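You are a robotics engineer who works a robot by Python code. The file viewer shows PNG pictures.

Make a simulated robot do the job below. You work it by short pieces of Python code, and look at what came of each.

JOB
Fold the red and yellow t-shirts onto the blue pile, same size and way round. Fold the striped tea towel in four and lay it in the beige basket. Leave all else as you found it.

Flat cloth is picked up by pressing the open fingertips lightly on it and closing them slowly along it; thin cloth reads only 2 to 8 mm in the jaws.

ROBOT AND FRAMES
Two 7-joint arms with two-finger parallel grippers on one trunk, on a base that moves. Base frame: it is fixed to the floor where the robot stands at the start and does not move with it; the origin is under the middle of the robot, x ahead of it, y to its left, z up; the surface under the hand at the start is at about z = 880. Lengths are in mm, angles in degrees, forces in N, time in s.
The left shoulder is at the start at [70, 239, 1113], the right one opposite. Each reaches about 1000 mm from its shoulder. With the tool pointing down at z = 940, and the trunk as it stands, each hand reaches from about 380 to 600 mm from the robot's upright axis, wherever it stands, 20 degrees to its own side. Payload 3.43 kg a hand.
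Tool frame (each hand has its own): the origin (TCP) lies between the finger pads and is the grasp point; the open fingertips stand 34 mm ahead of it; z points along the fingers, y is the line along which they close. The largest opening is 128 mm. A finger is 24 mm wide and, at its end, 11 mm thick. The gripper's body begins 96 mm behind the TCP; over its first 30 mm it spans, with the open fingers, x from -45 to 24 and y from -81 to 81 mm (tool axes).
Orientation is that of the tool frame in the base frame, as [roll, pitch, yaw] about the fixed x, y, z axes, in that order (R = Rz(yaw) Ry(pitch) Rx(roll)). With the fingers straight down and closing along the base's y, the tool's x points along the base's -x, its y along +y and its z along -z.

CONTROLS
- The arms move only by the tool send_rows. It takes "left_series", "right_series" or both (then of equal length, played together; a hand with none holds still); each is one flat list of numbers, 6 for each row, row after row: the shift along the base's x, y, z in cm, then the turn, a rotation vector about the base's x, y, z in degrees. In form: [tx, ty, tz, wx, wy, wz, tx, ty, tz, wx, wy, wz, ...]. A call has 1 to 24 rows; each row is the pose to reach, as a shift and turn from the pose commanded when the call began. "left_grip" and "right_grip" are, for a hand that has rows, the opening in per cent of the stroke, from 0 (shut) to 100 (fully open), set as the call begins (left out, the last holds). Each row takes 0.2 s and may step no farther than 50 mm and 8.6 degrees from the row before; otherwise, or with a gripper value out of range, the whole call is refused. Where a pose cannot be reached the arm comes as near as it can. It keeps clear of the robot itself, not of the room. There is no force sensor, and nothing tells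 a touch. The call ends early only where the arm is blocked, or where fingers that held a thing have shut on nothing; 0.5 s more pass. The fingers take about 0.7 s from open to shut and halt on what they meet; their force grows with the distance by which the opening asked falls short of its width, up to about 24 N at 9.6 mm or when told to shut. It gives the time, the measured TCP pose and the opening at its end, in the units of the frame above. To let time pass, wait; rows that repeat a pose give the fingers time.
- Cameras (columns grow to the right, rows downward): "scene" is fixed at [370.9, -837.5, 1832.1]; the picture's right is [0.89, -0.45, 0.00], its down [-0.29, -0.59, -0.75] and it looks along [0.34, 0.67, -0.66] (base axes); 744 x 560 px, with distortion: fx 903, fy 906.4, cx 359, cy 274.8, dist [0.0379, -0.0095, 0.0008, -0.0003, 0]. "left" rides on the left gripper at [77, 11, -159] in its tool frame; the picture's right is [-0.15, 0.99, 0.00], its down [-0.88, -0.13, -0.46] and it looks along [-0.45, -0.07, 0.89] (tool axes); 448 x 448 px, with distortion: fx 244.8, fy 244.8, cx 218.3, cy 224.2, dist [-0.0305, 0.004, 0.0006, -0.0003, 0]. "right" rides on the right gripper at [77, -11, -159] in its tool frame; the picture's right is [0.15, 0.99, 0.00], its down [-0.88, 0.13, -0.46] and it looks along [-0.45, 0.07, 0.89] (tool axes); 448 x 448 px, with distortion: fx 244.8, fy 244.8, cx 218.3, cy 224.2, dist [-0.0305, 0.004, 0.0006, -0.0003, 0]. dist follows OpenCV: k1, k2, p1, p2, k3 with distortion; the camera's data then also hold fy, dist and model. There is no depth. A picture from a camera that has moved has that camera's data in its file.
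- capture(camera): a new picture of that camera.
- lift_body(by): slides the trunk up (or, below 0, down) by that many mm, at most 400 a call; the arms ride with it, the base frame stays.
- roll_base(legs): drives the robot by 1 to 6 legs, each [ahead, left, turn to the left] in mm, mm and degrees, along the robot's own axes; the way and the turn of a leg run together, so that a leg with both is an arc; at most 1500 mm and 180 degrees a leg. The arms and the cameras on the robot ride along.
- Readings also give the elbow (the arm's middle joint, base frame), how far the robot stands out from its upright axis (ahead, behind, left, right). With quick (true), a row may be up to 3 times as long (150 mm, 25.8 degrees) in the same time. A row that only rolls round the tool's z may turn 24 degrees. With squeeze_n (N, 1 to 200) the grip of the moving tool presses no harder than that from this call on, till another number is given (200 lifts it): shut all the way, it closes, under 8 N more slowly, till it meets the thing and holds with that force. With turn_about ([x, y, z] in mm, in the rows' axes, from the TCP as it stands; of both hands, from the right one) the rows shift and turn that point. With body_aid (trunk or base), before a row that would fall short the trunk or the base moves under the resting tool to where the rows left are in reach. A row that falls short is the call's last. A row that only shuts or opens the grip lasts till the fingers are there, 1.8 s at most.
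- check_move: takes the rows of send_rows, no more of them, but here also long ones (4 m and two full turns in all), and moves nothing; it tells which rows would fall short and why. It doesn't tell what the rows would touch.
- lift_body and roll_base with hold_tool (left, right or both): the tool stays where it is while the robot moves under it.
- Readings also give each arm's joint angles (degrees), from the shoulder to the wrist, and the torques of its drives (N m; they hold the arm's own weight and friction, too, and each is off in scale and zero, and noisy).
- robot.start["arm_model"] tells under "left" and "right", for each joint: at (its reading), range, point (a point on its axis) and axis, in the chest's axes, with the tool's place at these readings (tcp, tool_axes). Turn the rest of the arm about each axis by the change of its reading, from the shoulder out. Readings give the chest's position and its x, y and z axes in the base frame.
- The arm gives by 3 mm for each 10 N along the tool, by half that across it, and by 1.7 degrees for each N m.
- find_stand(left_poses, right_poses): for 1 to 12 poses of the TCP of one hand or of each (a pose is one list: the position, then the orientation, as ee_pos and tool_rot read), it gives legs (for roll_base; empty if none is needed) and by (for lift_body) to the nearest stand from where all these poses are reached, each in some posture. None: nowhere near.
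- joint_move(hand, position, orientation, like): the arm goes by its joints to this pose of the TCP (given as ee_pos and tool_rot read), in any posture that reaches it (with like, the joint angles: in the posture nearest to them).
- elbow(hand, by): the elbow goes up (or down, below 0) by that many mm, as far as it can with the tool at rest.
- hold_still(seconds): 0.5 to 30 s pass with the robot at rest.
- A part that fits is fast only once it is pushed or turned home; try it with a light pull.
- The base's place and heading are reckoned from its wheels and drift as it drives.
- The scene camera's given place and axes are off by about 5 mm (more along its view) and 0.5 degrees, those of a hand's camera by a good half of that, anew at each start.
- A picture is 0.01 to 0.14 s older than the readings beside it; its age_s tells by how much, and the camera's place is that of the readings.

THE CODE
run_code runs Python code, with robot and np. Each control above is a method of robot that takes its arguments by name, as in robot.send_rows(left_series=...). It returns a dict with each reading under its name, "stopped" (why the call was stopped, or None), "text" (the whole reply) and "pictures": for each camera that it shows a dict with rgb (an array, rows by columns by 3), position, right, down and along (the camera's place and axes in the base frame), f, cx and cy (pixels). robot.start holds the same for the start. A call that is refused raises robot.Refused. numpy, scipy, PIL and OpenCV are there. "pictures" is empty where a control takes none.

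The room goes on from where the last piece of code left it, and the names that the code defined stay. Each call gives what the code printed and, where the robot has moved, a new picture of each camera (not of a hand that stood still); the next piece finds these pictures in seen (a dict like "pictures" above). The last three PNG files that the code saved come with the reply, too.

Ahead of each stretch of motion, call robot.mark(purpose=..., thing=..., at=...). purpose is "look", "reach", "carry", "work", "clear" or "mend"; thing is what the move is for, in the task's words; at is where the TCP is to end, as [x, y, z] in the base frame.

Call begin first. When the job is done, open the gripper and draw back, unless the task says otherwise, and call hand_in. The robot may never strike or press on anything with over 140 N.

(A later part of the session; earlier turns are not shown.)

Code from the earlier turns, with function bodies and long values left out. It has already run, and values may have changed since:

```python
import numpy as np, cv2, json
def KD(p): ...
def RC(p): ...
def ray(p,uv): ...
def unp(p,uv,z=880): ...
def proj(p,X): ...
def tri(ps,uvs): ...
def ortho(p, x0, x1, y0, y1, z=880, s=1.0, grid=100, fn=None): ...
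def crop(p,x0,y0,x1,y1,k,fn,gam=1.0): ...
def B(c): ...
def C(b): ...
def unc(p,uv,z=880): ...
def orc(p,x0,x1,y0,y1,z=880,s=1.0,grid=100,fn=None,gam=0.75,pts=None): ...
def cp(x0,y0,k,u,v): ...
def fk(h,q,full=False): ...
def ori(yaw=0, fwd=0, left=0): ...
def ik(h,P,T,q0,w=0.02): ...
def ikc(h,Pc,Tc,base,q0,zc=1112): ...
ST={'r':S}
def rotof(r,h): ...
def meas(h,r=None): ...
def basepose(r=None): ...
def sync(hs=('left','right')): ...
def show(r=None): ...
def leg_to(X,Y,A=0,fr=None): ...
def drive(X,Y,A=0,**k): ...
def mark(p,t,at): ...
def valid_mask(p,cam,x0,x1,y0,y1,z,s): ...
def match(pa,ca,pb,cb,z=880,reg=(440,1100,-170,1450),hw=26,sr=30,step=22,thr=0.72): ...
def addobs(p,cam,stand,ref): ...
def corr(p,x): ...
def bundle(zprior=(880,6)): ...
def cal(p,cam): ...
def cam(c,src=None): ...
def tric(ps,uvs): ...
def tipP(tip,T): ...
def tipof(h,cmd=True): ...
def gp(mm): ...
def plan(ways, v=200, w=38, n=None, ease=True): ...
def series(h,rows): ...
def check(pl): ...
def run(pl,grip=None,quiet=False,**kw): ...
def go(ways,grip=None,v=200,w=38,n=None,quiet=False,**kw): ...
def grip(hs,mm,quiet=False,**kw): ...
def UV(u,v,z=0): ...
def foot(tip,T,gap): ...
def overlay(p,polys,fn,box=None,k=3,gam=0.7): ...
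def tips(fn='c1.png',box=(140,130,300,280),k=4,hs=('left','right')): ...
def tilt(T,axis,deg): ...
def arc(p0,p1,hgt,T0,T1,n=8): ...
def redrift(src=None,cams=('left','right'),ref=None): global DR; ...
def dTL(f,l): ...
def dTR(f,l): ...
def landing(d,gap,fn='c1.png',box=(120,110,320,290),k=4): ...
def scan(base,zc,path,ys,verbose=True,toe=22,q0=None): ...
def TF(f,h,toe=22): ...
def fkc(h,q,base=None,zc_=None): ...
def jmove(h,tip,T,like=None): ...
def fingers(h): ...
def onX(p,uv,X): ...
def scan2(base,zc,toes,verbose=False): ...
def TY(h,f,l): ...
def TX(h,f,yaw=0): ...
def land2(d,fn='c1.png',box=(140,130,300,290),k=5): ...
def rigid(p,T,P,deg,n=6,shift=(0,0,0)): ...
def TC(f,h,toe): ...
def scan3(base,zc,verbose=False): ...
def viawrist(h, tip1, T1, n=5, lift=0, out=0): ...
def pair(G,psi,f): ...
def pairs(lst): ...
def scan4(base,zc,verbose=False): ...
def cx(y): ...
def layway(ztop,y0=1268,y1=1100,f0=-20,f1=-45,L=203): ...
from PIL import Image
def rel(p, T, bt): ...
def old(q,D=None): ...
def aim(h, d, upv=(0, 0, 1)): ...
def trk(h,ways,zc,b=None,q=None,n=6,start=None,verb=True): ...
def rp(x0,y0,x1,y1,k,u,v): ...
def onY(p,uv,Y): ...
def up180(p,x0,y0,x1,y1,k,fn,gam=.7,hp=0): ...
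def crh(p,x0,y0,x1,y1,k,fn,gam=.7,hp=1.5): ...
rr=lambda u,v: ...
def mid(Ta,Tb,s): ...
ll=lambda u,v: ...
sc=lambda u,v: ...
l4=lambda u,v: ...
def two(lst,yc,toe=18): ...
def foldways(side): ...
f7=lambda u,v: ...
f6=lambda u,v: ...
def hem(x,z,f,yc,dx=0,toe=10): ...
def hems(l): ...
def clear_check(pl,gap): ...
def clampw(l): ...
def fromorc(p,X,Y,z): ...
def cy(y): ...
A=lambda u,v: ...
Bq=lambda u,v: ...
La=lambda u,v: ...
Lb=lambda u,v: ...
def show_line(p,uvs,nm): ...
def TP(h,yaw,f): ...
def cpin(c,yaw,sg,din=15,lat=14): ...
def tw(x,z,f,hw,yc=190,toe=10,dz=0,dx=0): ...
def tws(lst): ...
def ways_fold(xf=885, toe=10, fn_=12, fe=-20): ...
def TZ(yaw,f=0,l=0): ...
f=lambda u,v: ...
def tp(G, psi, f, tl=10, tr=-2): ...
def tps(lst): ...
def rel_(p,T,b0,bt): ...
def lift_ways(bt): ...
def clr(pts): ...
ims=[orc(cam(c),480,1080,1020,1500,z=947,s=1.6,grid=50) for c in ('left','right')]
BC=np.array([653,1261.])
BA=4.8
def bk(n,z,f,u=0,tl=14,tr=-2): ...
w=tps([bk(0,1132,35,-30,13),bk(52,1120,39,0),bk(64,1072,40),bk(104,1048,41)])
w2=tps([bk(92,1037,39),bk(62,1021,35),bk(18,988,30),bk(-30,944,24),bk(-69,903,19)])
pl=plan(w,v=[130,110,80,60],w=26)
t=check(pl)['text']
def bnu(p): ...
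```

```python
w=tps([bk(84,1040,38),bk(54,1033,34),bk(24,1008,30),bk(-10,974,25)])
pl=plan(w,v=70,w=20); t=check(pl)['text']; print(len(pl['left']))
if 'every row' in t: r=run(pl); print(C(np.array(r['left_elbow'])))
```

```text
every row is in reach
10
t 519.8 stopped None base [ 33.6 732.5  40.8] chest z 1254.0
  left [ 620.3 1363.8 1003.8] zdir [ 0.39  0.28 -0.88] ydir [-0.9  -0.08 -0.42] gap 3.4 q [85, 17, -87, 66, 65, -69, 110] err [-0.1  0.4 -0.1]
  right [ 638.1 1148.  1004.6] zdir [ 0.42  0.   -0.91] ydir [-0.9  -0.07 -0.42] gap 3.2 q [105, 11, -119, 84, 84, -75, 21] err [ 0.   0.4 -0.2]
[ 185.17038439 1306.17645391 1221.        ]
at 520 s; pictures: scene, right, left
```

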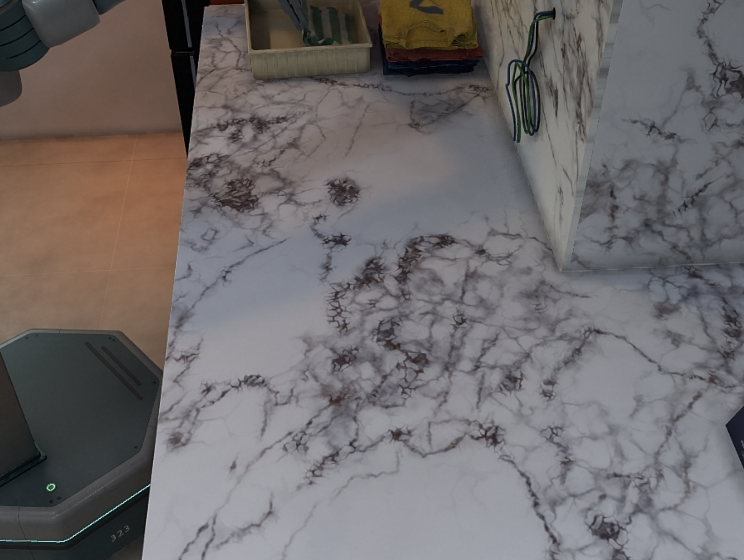

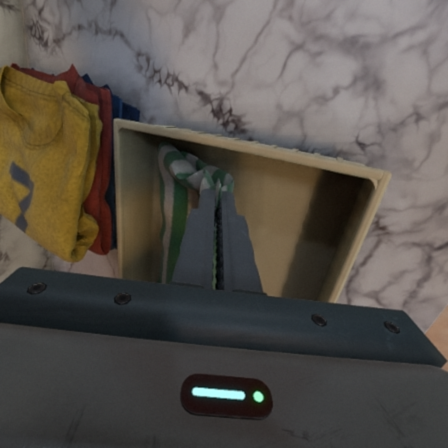

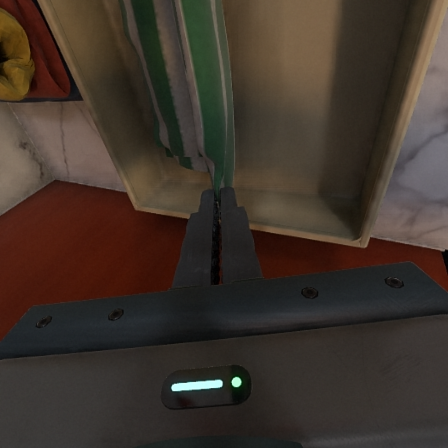

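```python
H23={k:seen[k] for k in seen}
crh(cam('right'),135,120,275,260,8,'c1.png',hp=.6,gam=.5)
crh(cam('left'),100,0,280,215,5,'c2.png',hp=.6,gam=.5)
crh(cam('scene'),270,0,380,60,11,'c3.png',hp=.6,gam=.55)
for c,uv in [('right',(160,146)),('right',(163,230)),('left',(165,152)),('left',(150,100)),('left',(122,3))]:
    print(c,uv,[bnu(unc(cam(c),uv,z)) for z in (887,897)])
```

```text
right (160, 146) [array([ 113., -132.]), array([ 105., -134.])]
right (163, 230) [array([100., -15.]), array([ 94., -22.])]
left (165, 152) [array([105., 118.]), array([ 97., 113.])]
left (150, 100) [array([104.,  56.]), array([96., 53.])]
left (122, 3) [array([103., -27.]), array([ 95., -27.])]
at 520 s; pictures: c1.png, c2.png, c3.png
```

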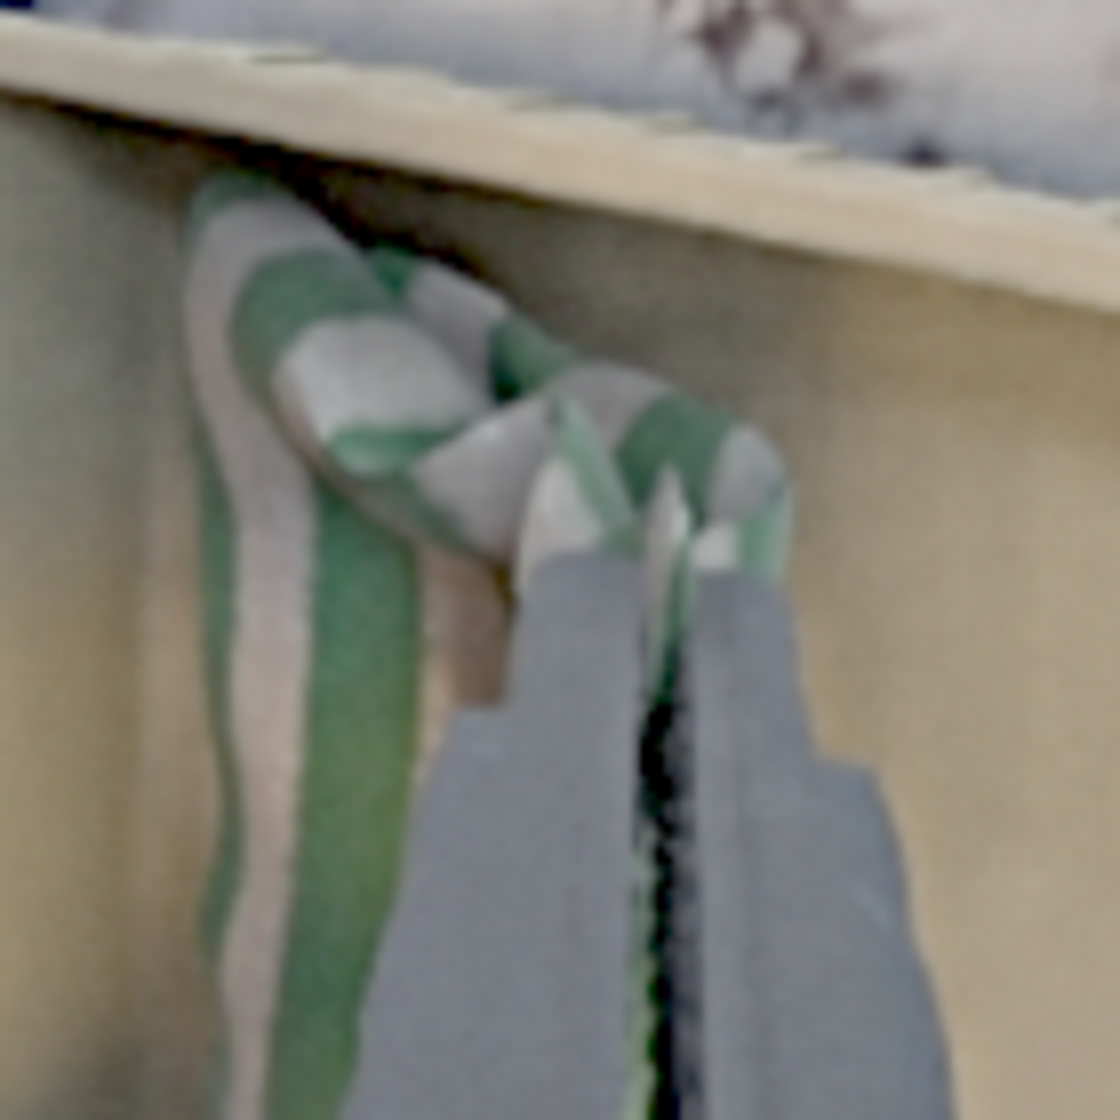

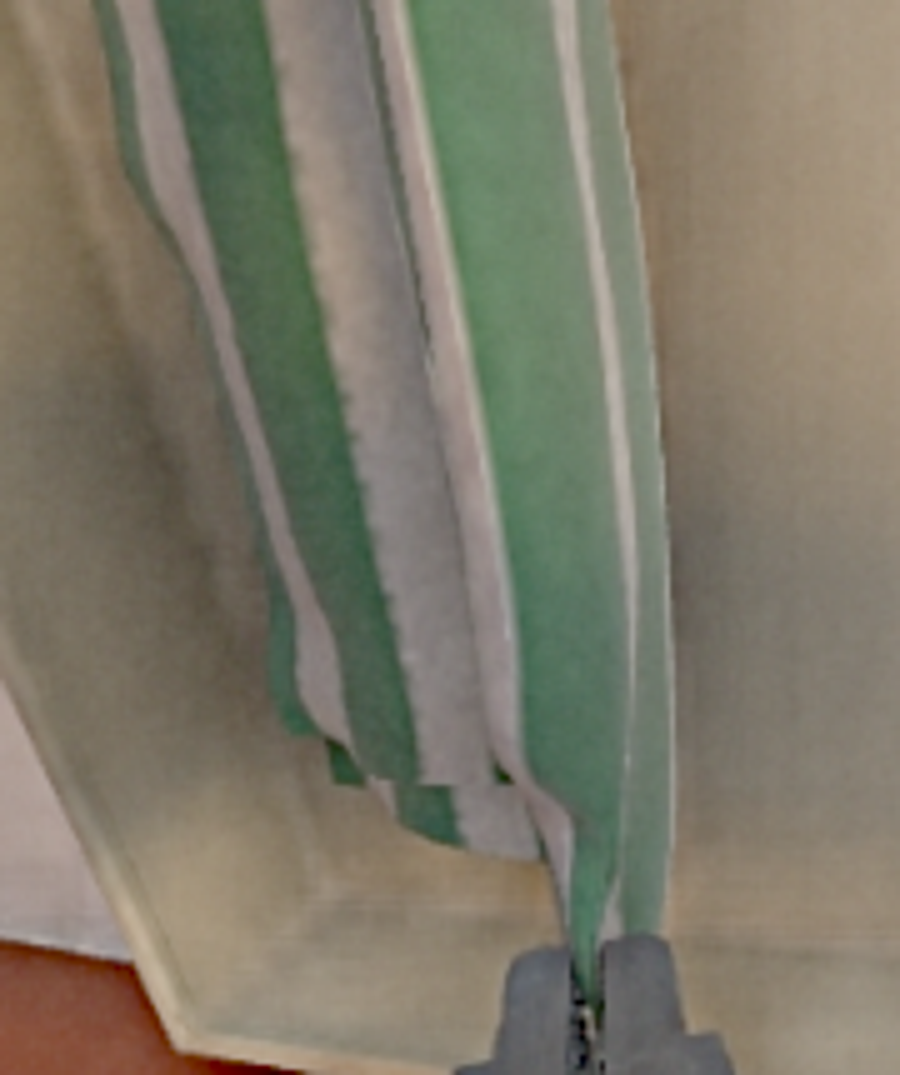

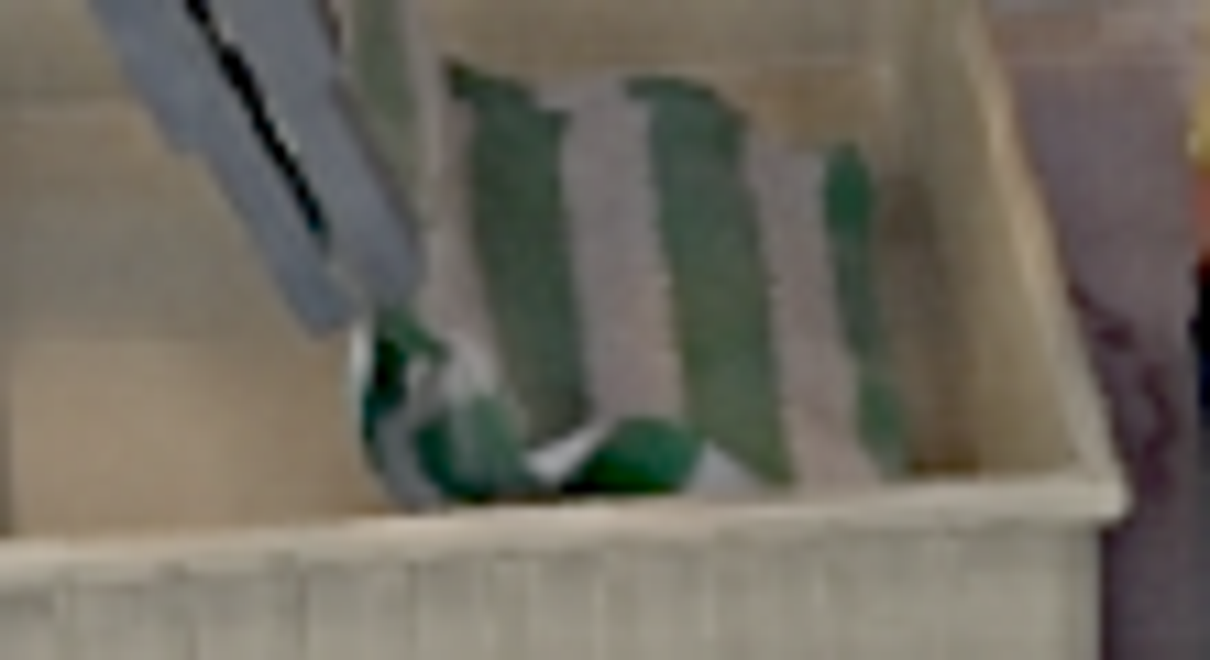

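```python
w=tps([bk(-46,941,21),bk(-68,918,18),bk(-75,905,16)])
pl=plan(w,v=60,w=20); t=check(pl)['text']; print(len(pl['left']))
if 'every row' in t: r=run(pl); print(C(np.array(r['left_elbow'])))
```

```text
every row is in reach
8
t 521.7 stopped None base [ 33.6 732.5  40.8] chest z 1251.2
  left [ 560.3 1358.9  937. ] zdir [ 0.24  0.26 -0.93] ydir [-0.96 -0.08 -0.27] gap 3.3 q [82, 20, -91, 71, 66, -73, 110] err [-0.1  0.5  0.3]
  right [ 578.2 1143.3  937.5] zdir [ 0.28 -0.02 -0.96] ydir [-0.96 -0.08 -0.28] gap 3.2 q [99, 10, -118, 86, 86, -72, 23] err [-0.1  0.8 -0.2]
[ 162.51588661 1319.7327709  1197.        ]
at 522 s; pictures: scene, right, left
```

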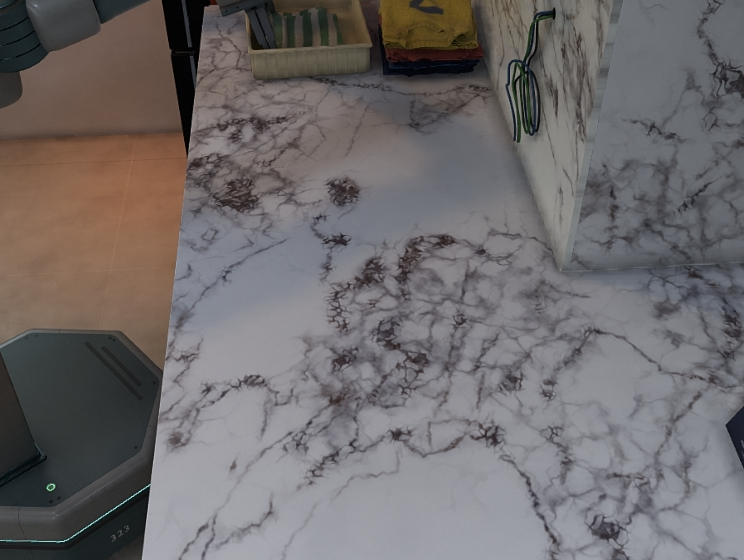

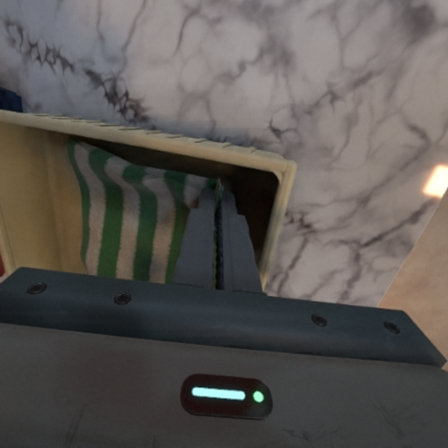

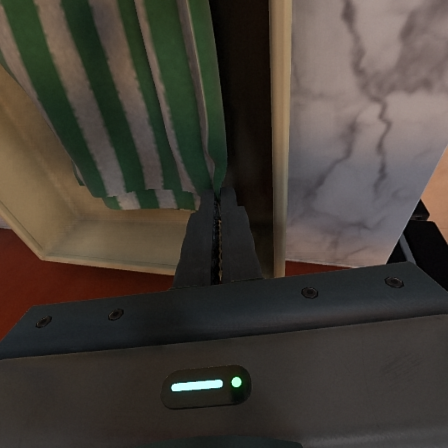

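```python
H24={k:seen[k] for k in seen}
crh(cam('right'),60,110,300,280,5,'c1.png',hp=.6,gam=.5)
crh(cam('left'),0,0,300,260,4,'c2.png',hp=.6,gam=.5)
crh(cam('scene'),245,0,380,70,9,'c3.png',hp=.6,gam=.55)
```

```text
at 522 s; pictures: c1.png, c2.png, c3.png
```

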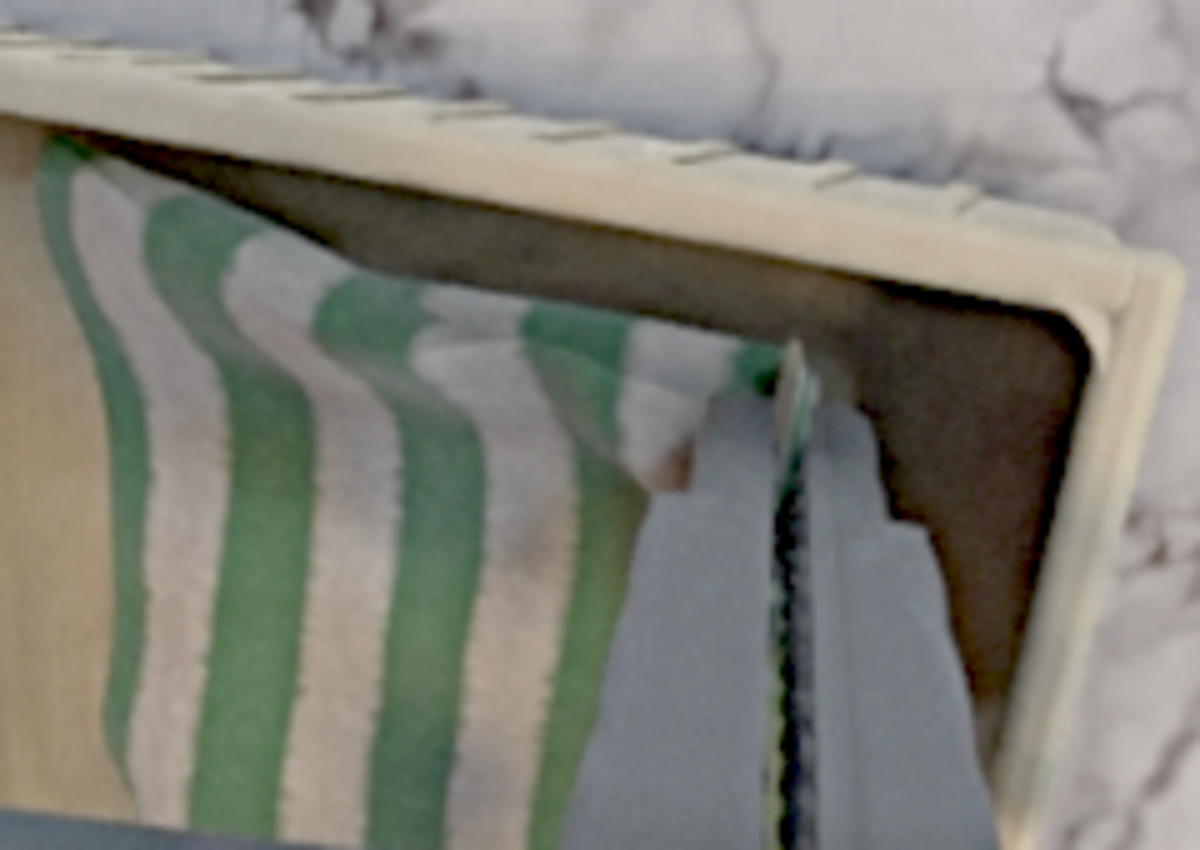

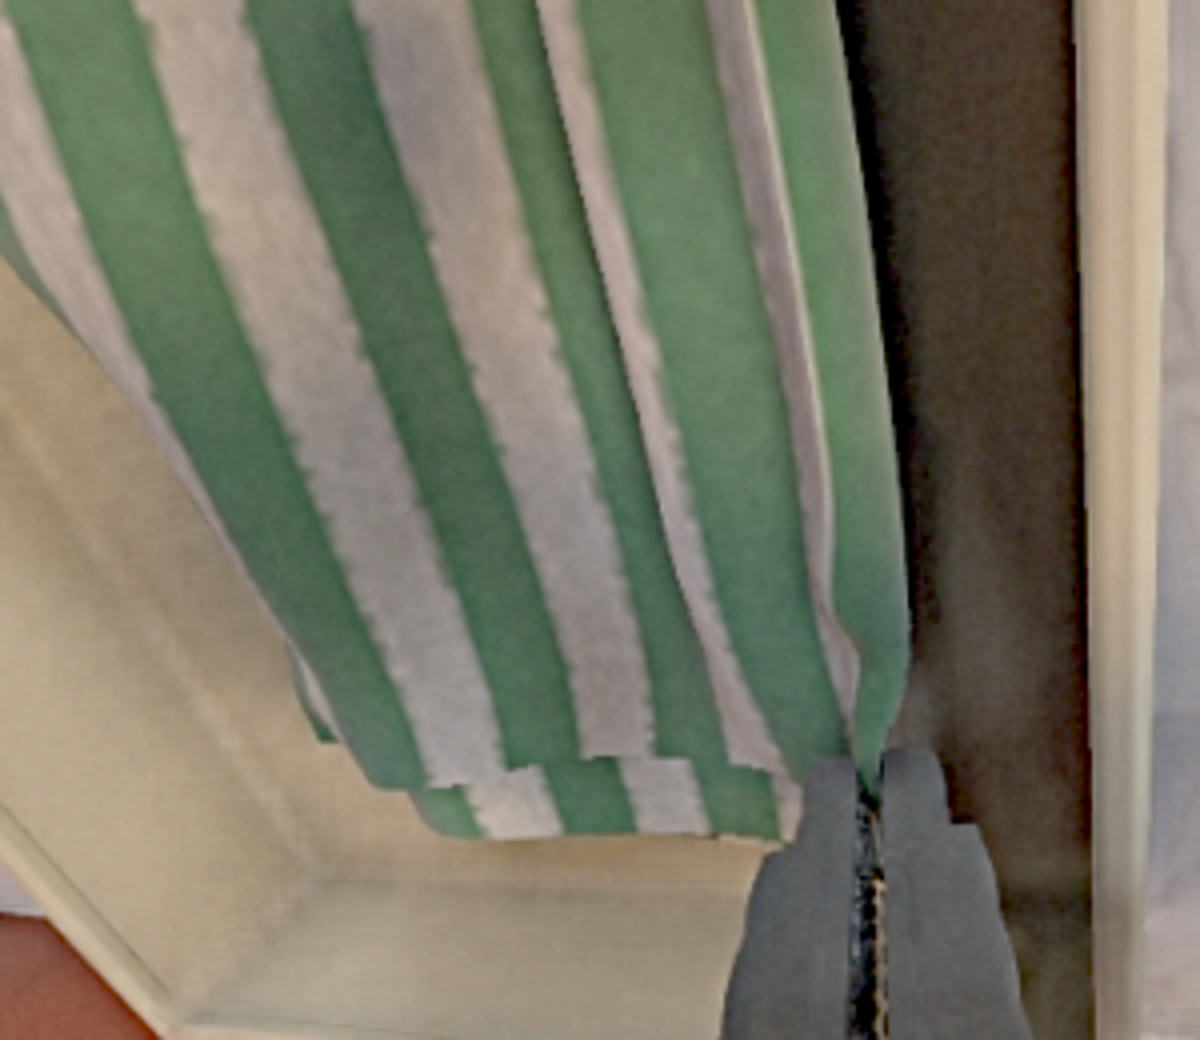

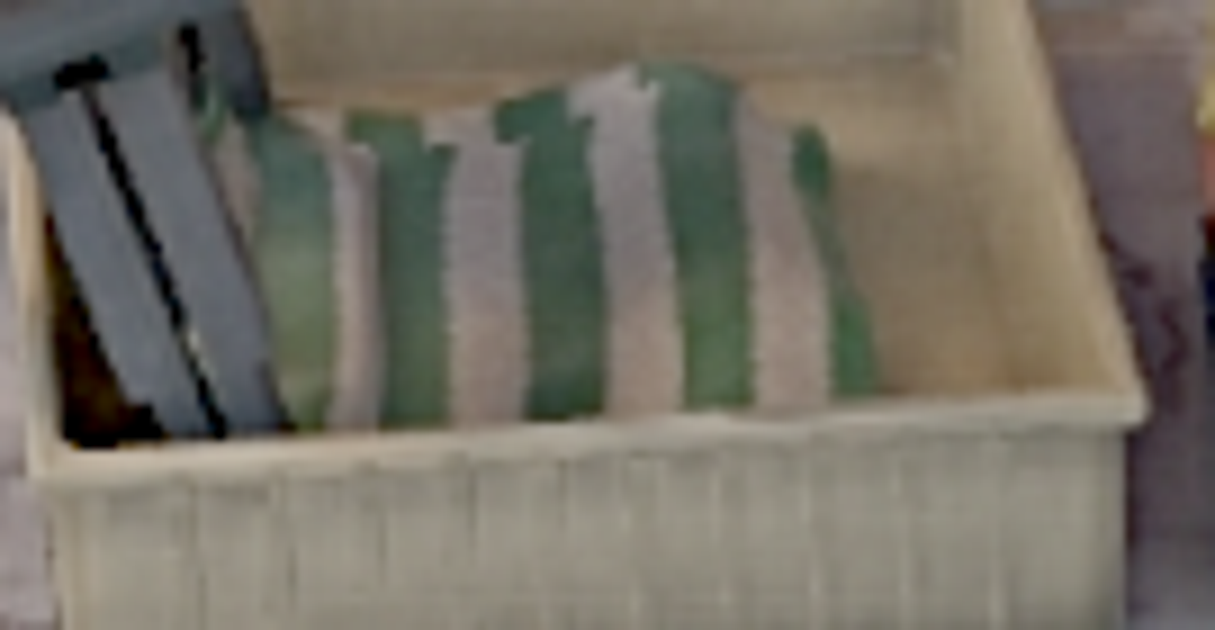

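```python
def bpt(n,u,z):
    a=np.radians(BA); n,u,z=np.broadcast_arrays(np.asarray(n,float),np.asarray(u,float),np.asarray(z,float))
    return np.stack([BC[0]+n*np.cos(a)-u*np.sin(a),BC[1]+n*np.sin(a)+u*np.cos(a),z],-1)
def bmap(p,z,s=3.5,n0=-135,n1=135,u0=-170,u1=170,gam=.55):
    N,U=np.meshgrid(np.arange(n1,n0,-1/s),np.arange(u1,u0,-1/s),indexing='ij')
    uv=proj(p,B(bpt(N,U,z).reshape(-1,3))).astype(np.float32)
    im=cv2.remap(p['rgb'],uv[:,0].reshape(N.shape),uv[:,1].reshape(N.shape),cv2.INTER_CUBIC); im=((im/255.)**gam*255).astype(np.uint8); ov=im.copy()
    for n in range(-120,121,20):
        if n0<n<n1: cv2.line(ov,(0,int((n1-n)*s)),(im.shape[1],int((n1-n)*s)),(0,255,255),1); cv2.putText(im,str(n),(2,int((n1-n)*s)-2),0,.45,(255,255,0),1)
    for u in range(-150,151,50): cv2.line(ov,(int((u1-u)*s),0),(int((u1-u)*s),im.shape[0]),(0,255,255),1); cv2.putText(im,str(u),(int((u1-u)*s)+2,12),0,.45,(255,255,0),1)
    return cv2.addWeighted(im,.75,ov,.25,0)
for c in ('left','right','scene'): print(c,bnu(C(cam(c)['position'])),C(cam(c)['position'])[2].round())
Image.fromarray(np.vstack([bmap(cam(c),892,n0=-60,n1=110) for c in ('scene','left')])).save('c1.png')
Image.fromarray(bmap(cam('right'),892,n0=-60,n1=110)).save('c2.png')
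```

```text
left [-131.   -6.] 1066.0
right [-121. -183.] 1094.0
scene [ -103. -1874.] 1837.0
at 522 s; pictures: c1.png, c2.png
```

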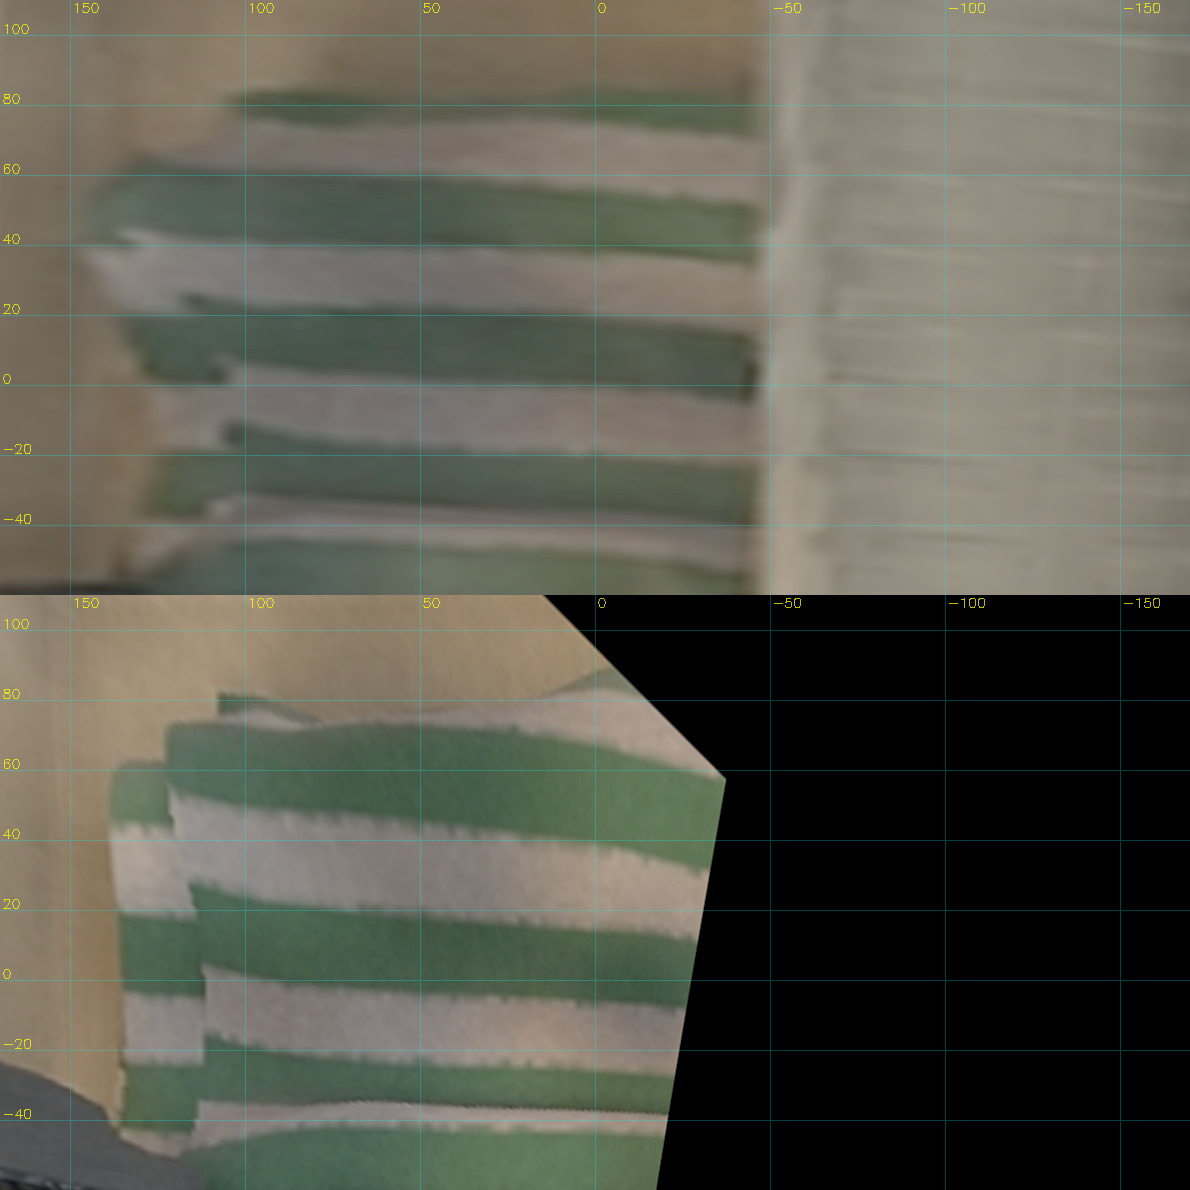

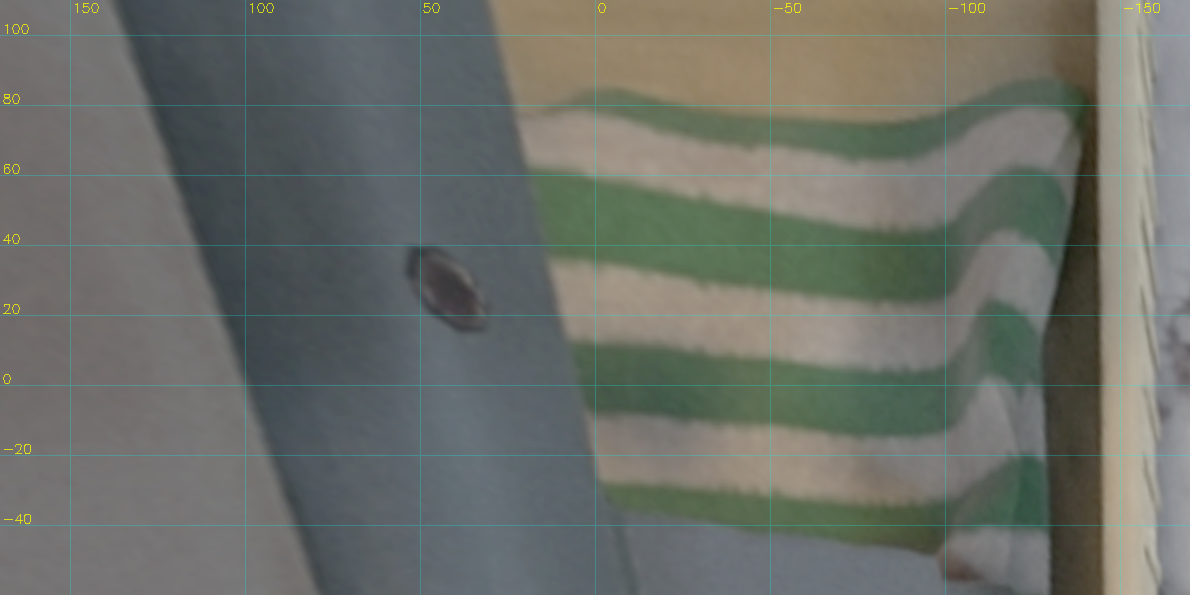

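```python
HW=114.3
def bk(n,z,f,u=0,tl=8,tr=7):
    a=np.radians(BA); return ((BC[0]+n*np.cos(a)-u*np.sin(a),BC[1]+n*np.sin(a)+u*np.cos(a),z),BA,f,tl,tr)
w=tps([bk(-45,950,22,0,13,0),bk(10,1015,32,0,11,3),bk(62,1078,42,0,9,6),bk(108,1076,47)])
w2=tps([bk(108,1050,47),bk(55,1038,40),bk(15,1000,33),bk(-30,952,25),bk(-72,905,17)])
for h in w:
    q,e=trk(h,w[h]+w2[h],1251,verb=False); print('worst',round(e,1),q.round(0))
q=np.array(ST['r']['left_joint angles']); st=None
for wp in w['left']+w2['left']:
    q,e=trk('left',[wp],1251,q=q,start=st,verb=False); st=wp; P=fkc('left',q)[2]; print(round(clr([P[0],P[3],P[5]])),q[3].round(),end='; ')
pl=plan(w,v=[90,100,90,50],w=22); t=check(pl)['text']; print(len(pl['left']))
mark('mend','striped tea towel',[590,1255,905])
if 'every row' in t: r=run(pl); print(C(np.array(r['left_elbow'])))
```

```text
worst 0.0 [ 81.  21. -88.  66.  72. -71. 103.]
worst 0.0 [  99.   15. -118.   93.   78.  -64.   28.]
150 68.0; 147 64.0; 137 58.0; 130 46.0; 130 46.0; 132 57.0; 133 62.0; 135 65.0; 135 66.0; every row is in reach
17
t 525.8 stopped None base [ 33.6 732.5  40.8] chest z 1250.9
  left [ 727.7 1377.  1099. ] zdir [ 0.71  0.2  -0.68] ydir [-0.68 -0.06 -0.73] gap 3.2 q [87, 11, -78, 50, 68, -50, 100] err [ 0.7 -0.2  0. ]
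  right [ 745.8 1150.  1098.9] zdir [ 0.71  0.18 -0.68] ydir [-0.68 -0.06 -0.73] gap 3.2 q [112, 16, -124, 88, 64, -71, 24] err [-0.2  0.  -0.1]
[ 221.008904   1278.50696688 1232.        ]
at 526 s; pictures: scene, right, left
```

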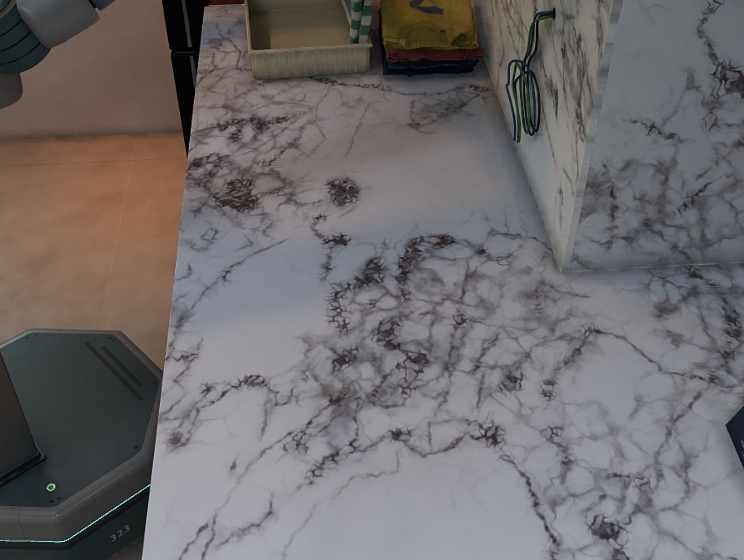

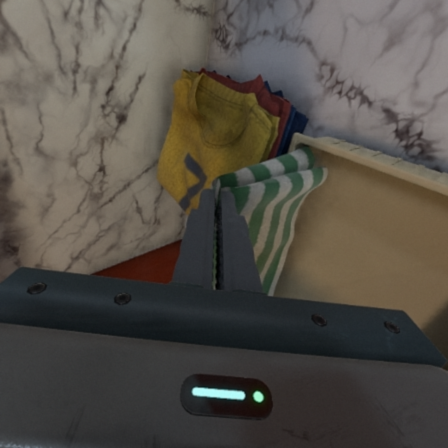

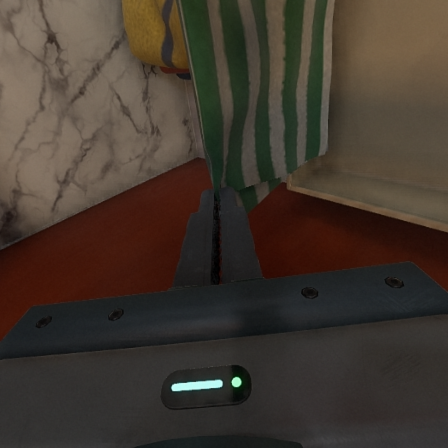

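```python
H25={k:seen[k] for k in seen}
crh(cam('right'),205,125,385,305,6,'c1.png',hp=.6)
crh(cam('left'),200,0,448,250,4,'c2.png',hp=.6,gam=.55)
crh(cam('scene'),325,0,385,60,16,'c3.png',hp=.6,gam=.55)
for c,uv in [('right',(326,169)),('right',(310,149)),('right',(296,220)),('right',(275,292)),('left',(327,152)),('left',(331,75)),('left',(335,5))]:
    print(c,uv,[bnu(unc(cam(c),uv,z)) for z in (900,910,920,930)])
for uv in [(340,5),(345,15),(349,25),(350,40)]:
    print(uv,[bnu(unc(cam('scene'),uv,z)) for z in (910,920)])
```

```text
right (326, 169) [array([  97., -123.]), array([  93., -126.]), array([  90., -129.]), array([  86., -132.])]
right (310, 149) [array([ 126., -139.]), array([ 122., -141.]), array([ 117., -144.]), array([ 112., -146.])]
right (296, 220) [array([110., -39.]), array([106., -45.]), array([102., -50.]), array([ 97., -56.])]
right (275, 292) [array([ 98., 108.]), array([94., 97.]), array([90., 86.]), array([86., 76.])]
left (327, 152) [array([102., 132.]), array([ 98., 128.]), array([ 93., 124.]), array([ 89., 119.])]
left (331, 75) [array([106.,  48.]), array([101.,  46.]), array([97., 45.]), array([92., 44.])]
left (335, 5) [array([108., -11.]), array([103., -10.]), array([98., -9.]), array([93., -8.])]
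(340, 5) [array([ 95., 108.]), array([93., 87.])]
(345, 15) [array([101.,  55.]), array([98., 35.])]
(349, 25) [array([104.,   5.]), array([102., -15.])]
(350, 40) [array([ 98., -66.]), array([ 96., -86.])]
at 526 s; pictures: c1.png, c2.png, c3.png
```

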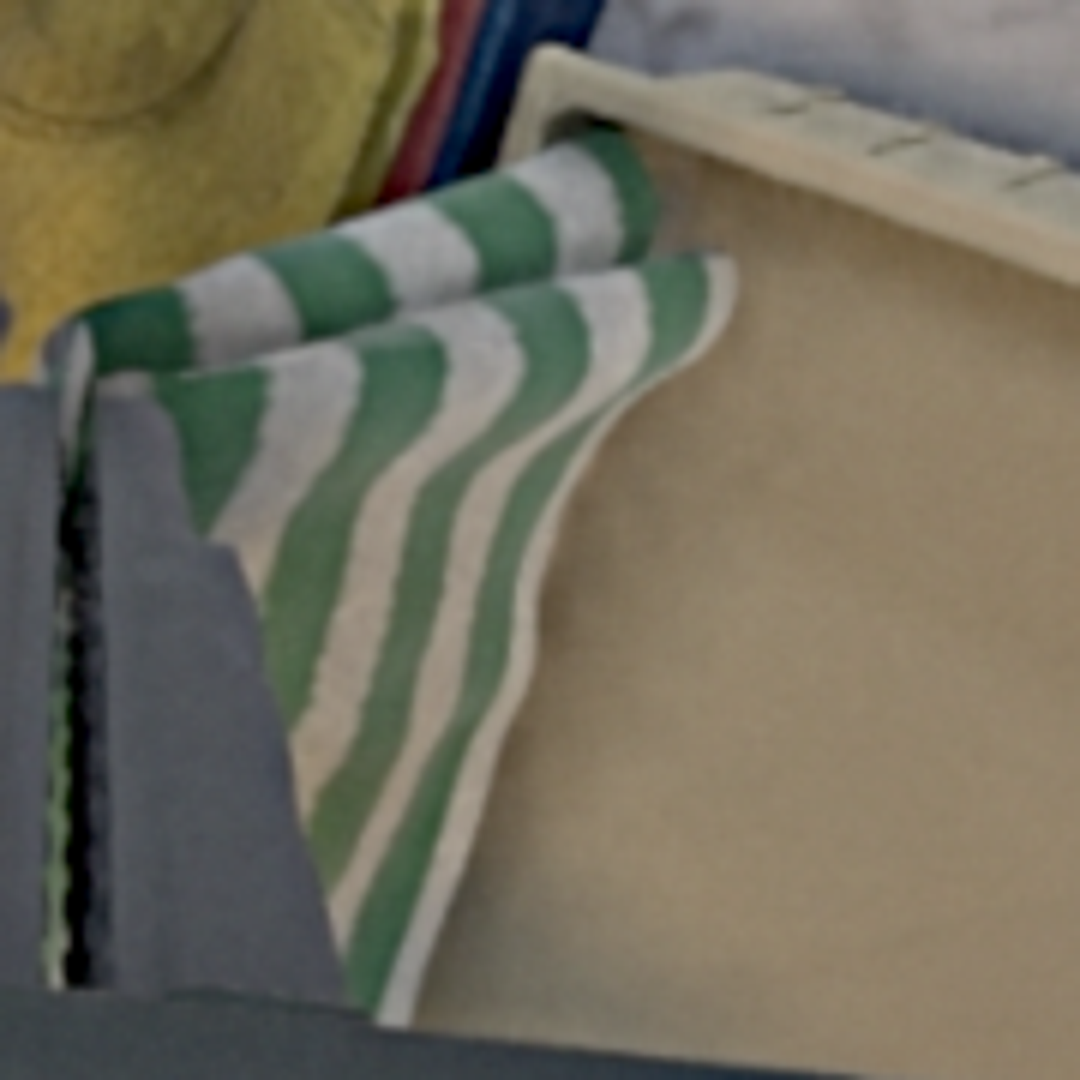

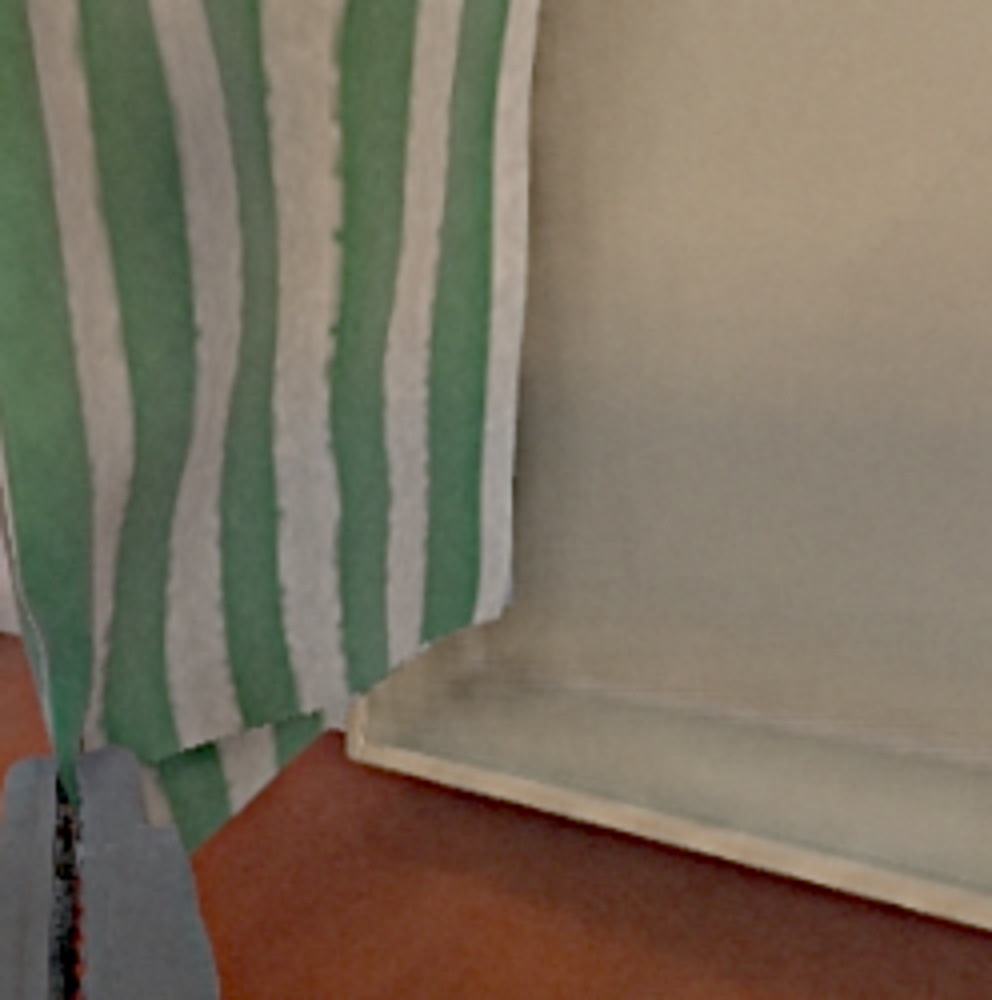

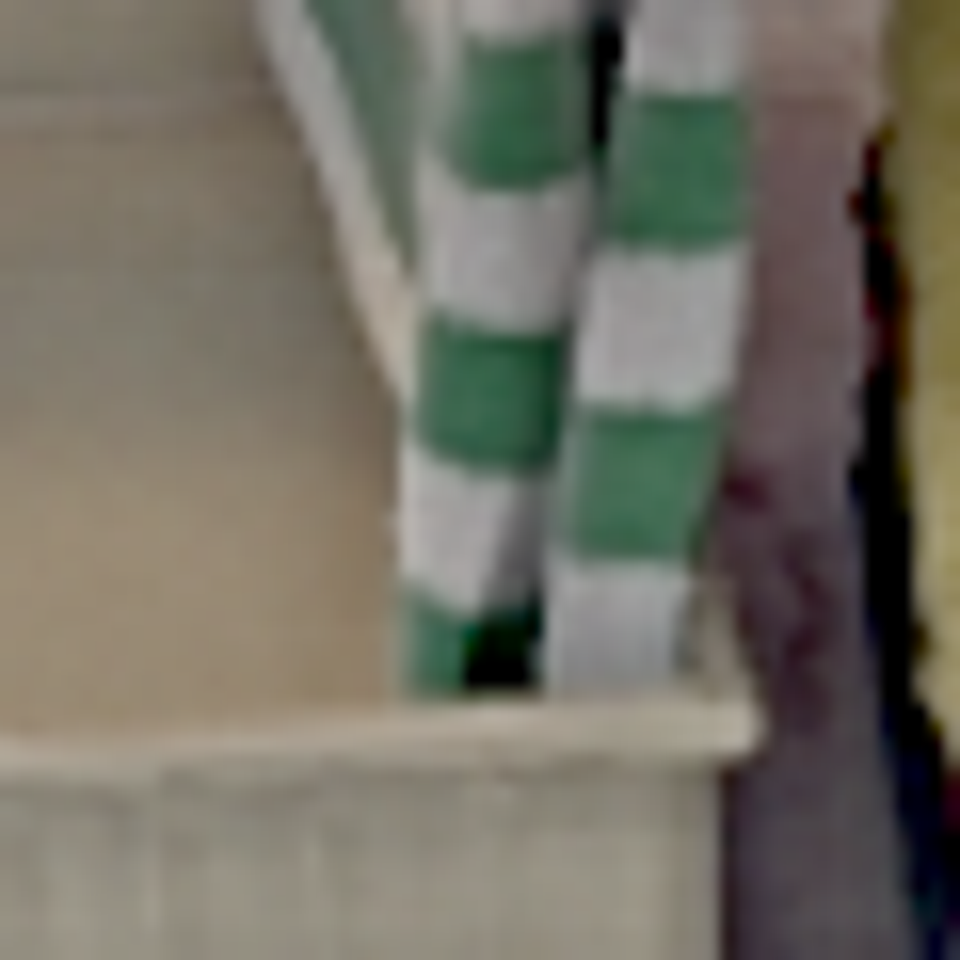

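```python
lst=[bk(108,1064,47),bk(107,1052,46),bk(72,1038,42),bk(40,1011,37),bk(8,976,31),bk(-24,944,25),bk(-50,921,20),bk(-64,910,18),bk(-69,906,17)]
w=tps(lst); pl={h:[(p-34*T[:,2],T) for p,T in w[h]] for h in w}
t=check(pl)['text']
mark('carry','striped tea towel',[584,1255,906])
if 'every row' in t: r=run(pl)
```

```text
every row is in reach
t 529.2 stopped None base [ 33.6 732.5  40.8] chest z 1250.6
  left [ 565.3 1363.6  938.2] zdir [ 0.28  0.16 -0.95] ydir [-0.95 -0.08 -0.29] gap 3.2 q [82, 21, -88, 68, 71, -71, 104] err [ 0.1 -0.   0. ]
  right [ 584.2 1137.1  938.2] zdir [ 0.28  0.15 -0.95] ydir [-0.95 -0.08 -0.29] gap 3.2 q [100, 15, -118, 94, 78, -65, 28] err [-0.1  0.7 -0.1]
at 529 s; pictures: scene, right, left
```

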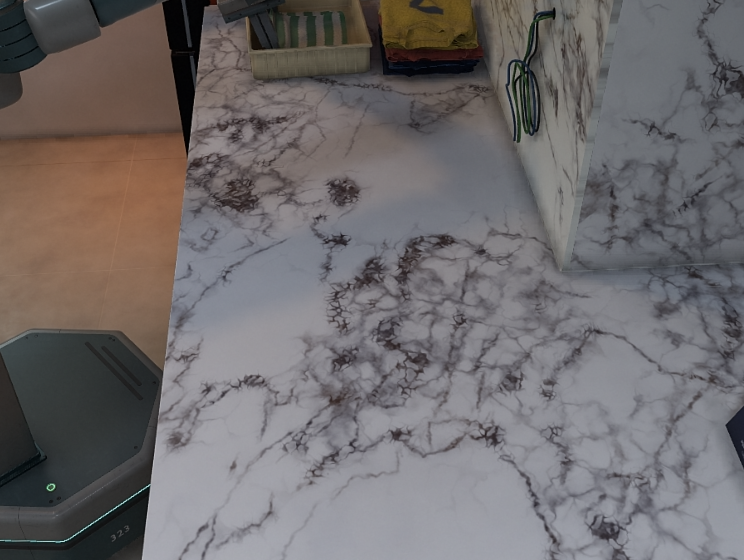

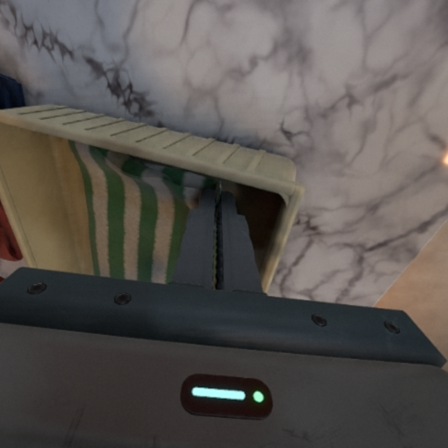

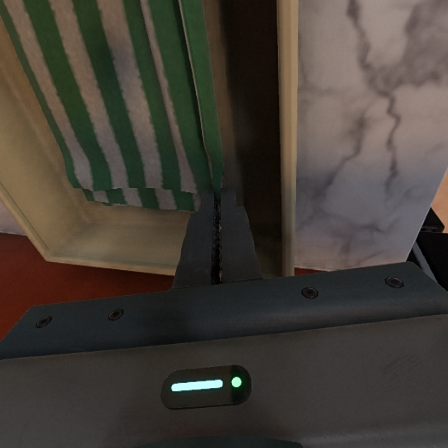

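```python
H26={k:seen[k] for k in seen}
Image.fromarray(np.vstack([bmap(cam(c),890,n0=-60,n1=120) for c in ('scene','left')])).save('c1.png')
Image.fromarray(bmap(cam('right'),890,n0=-90,n1=120)).save('c2.png')
crh(cam('scene'),245,0,380,70,9,'c3.png',hp=.6,gam=.55)
```

```text
at 529 s; pictures: c1.png, c2.png, c3.png
```

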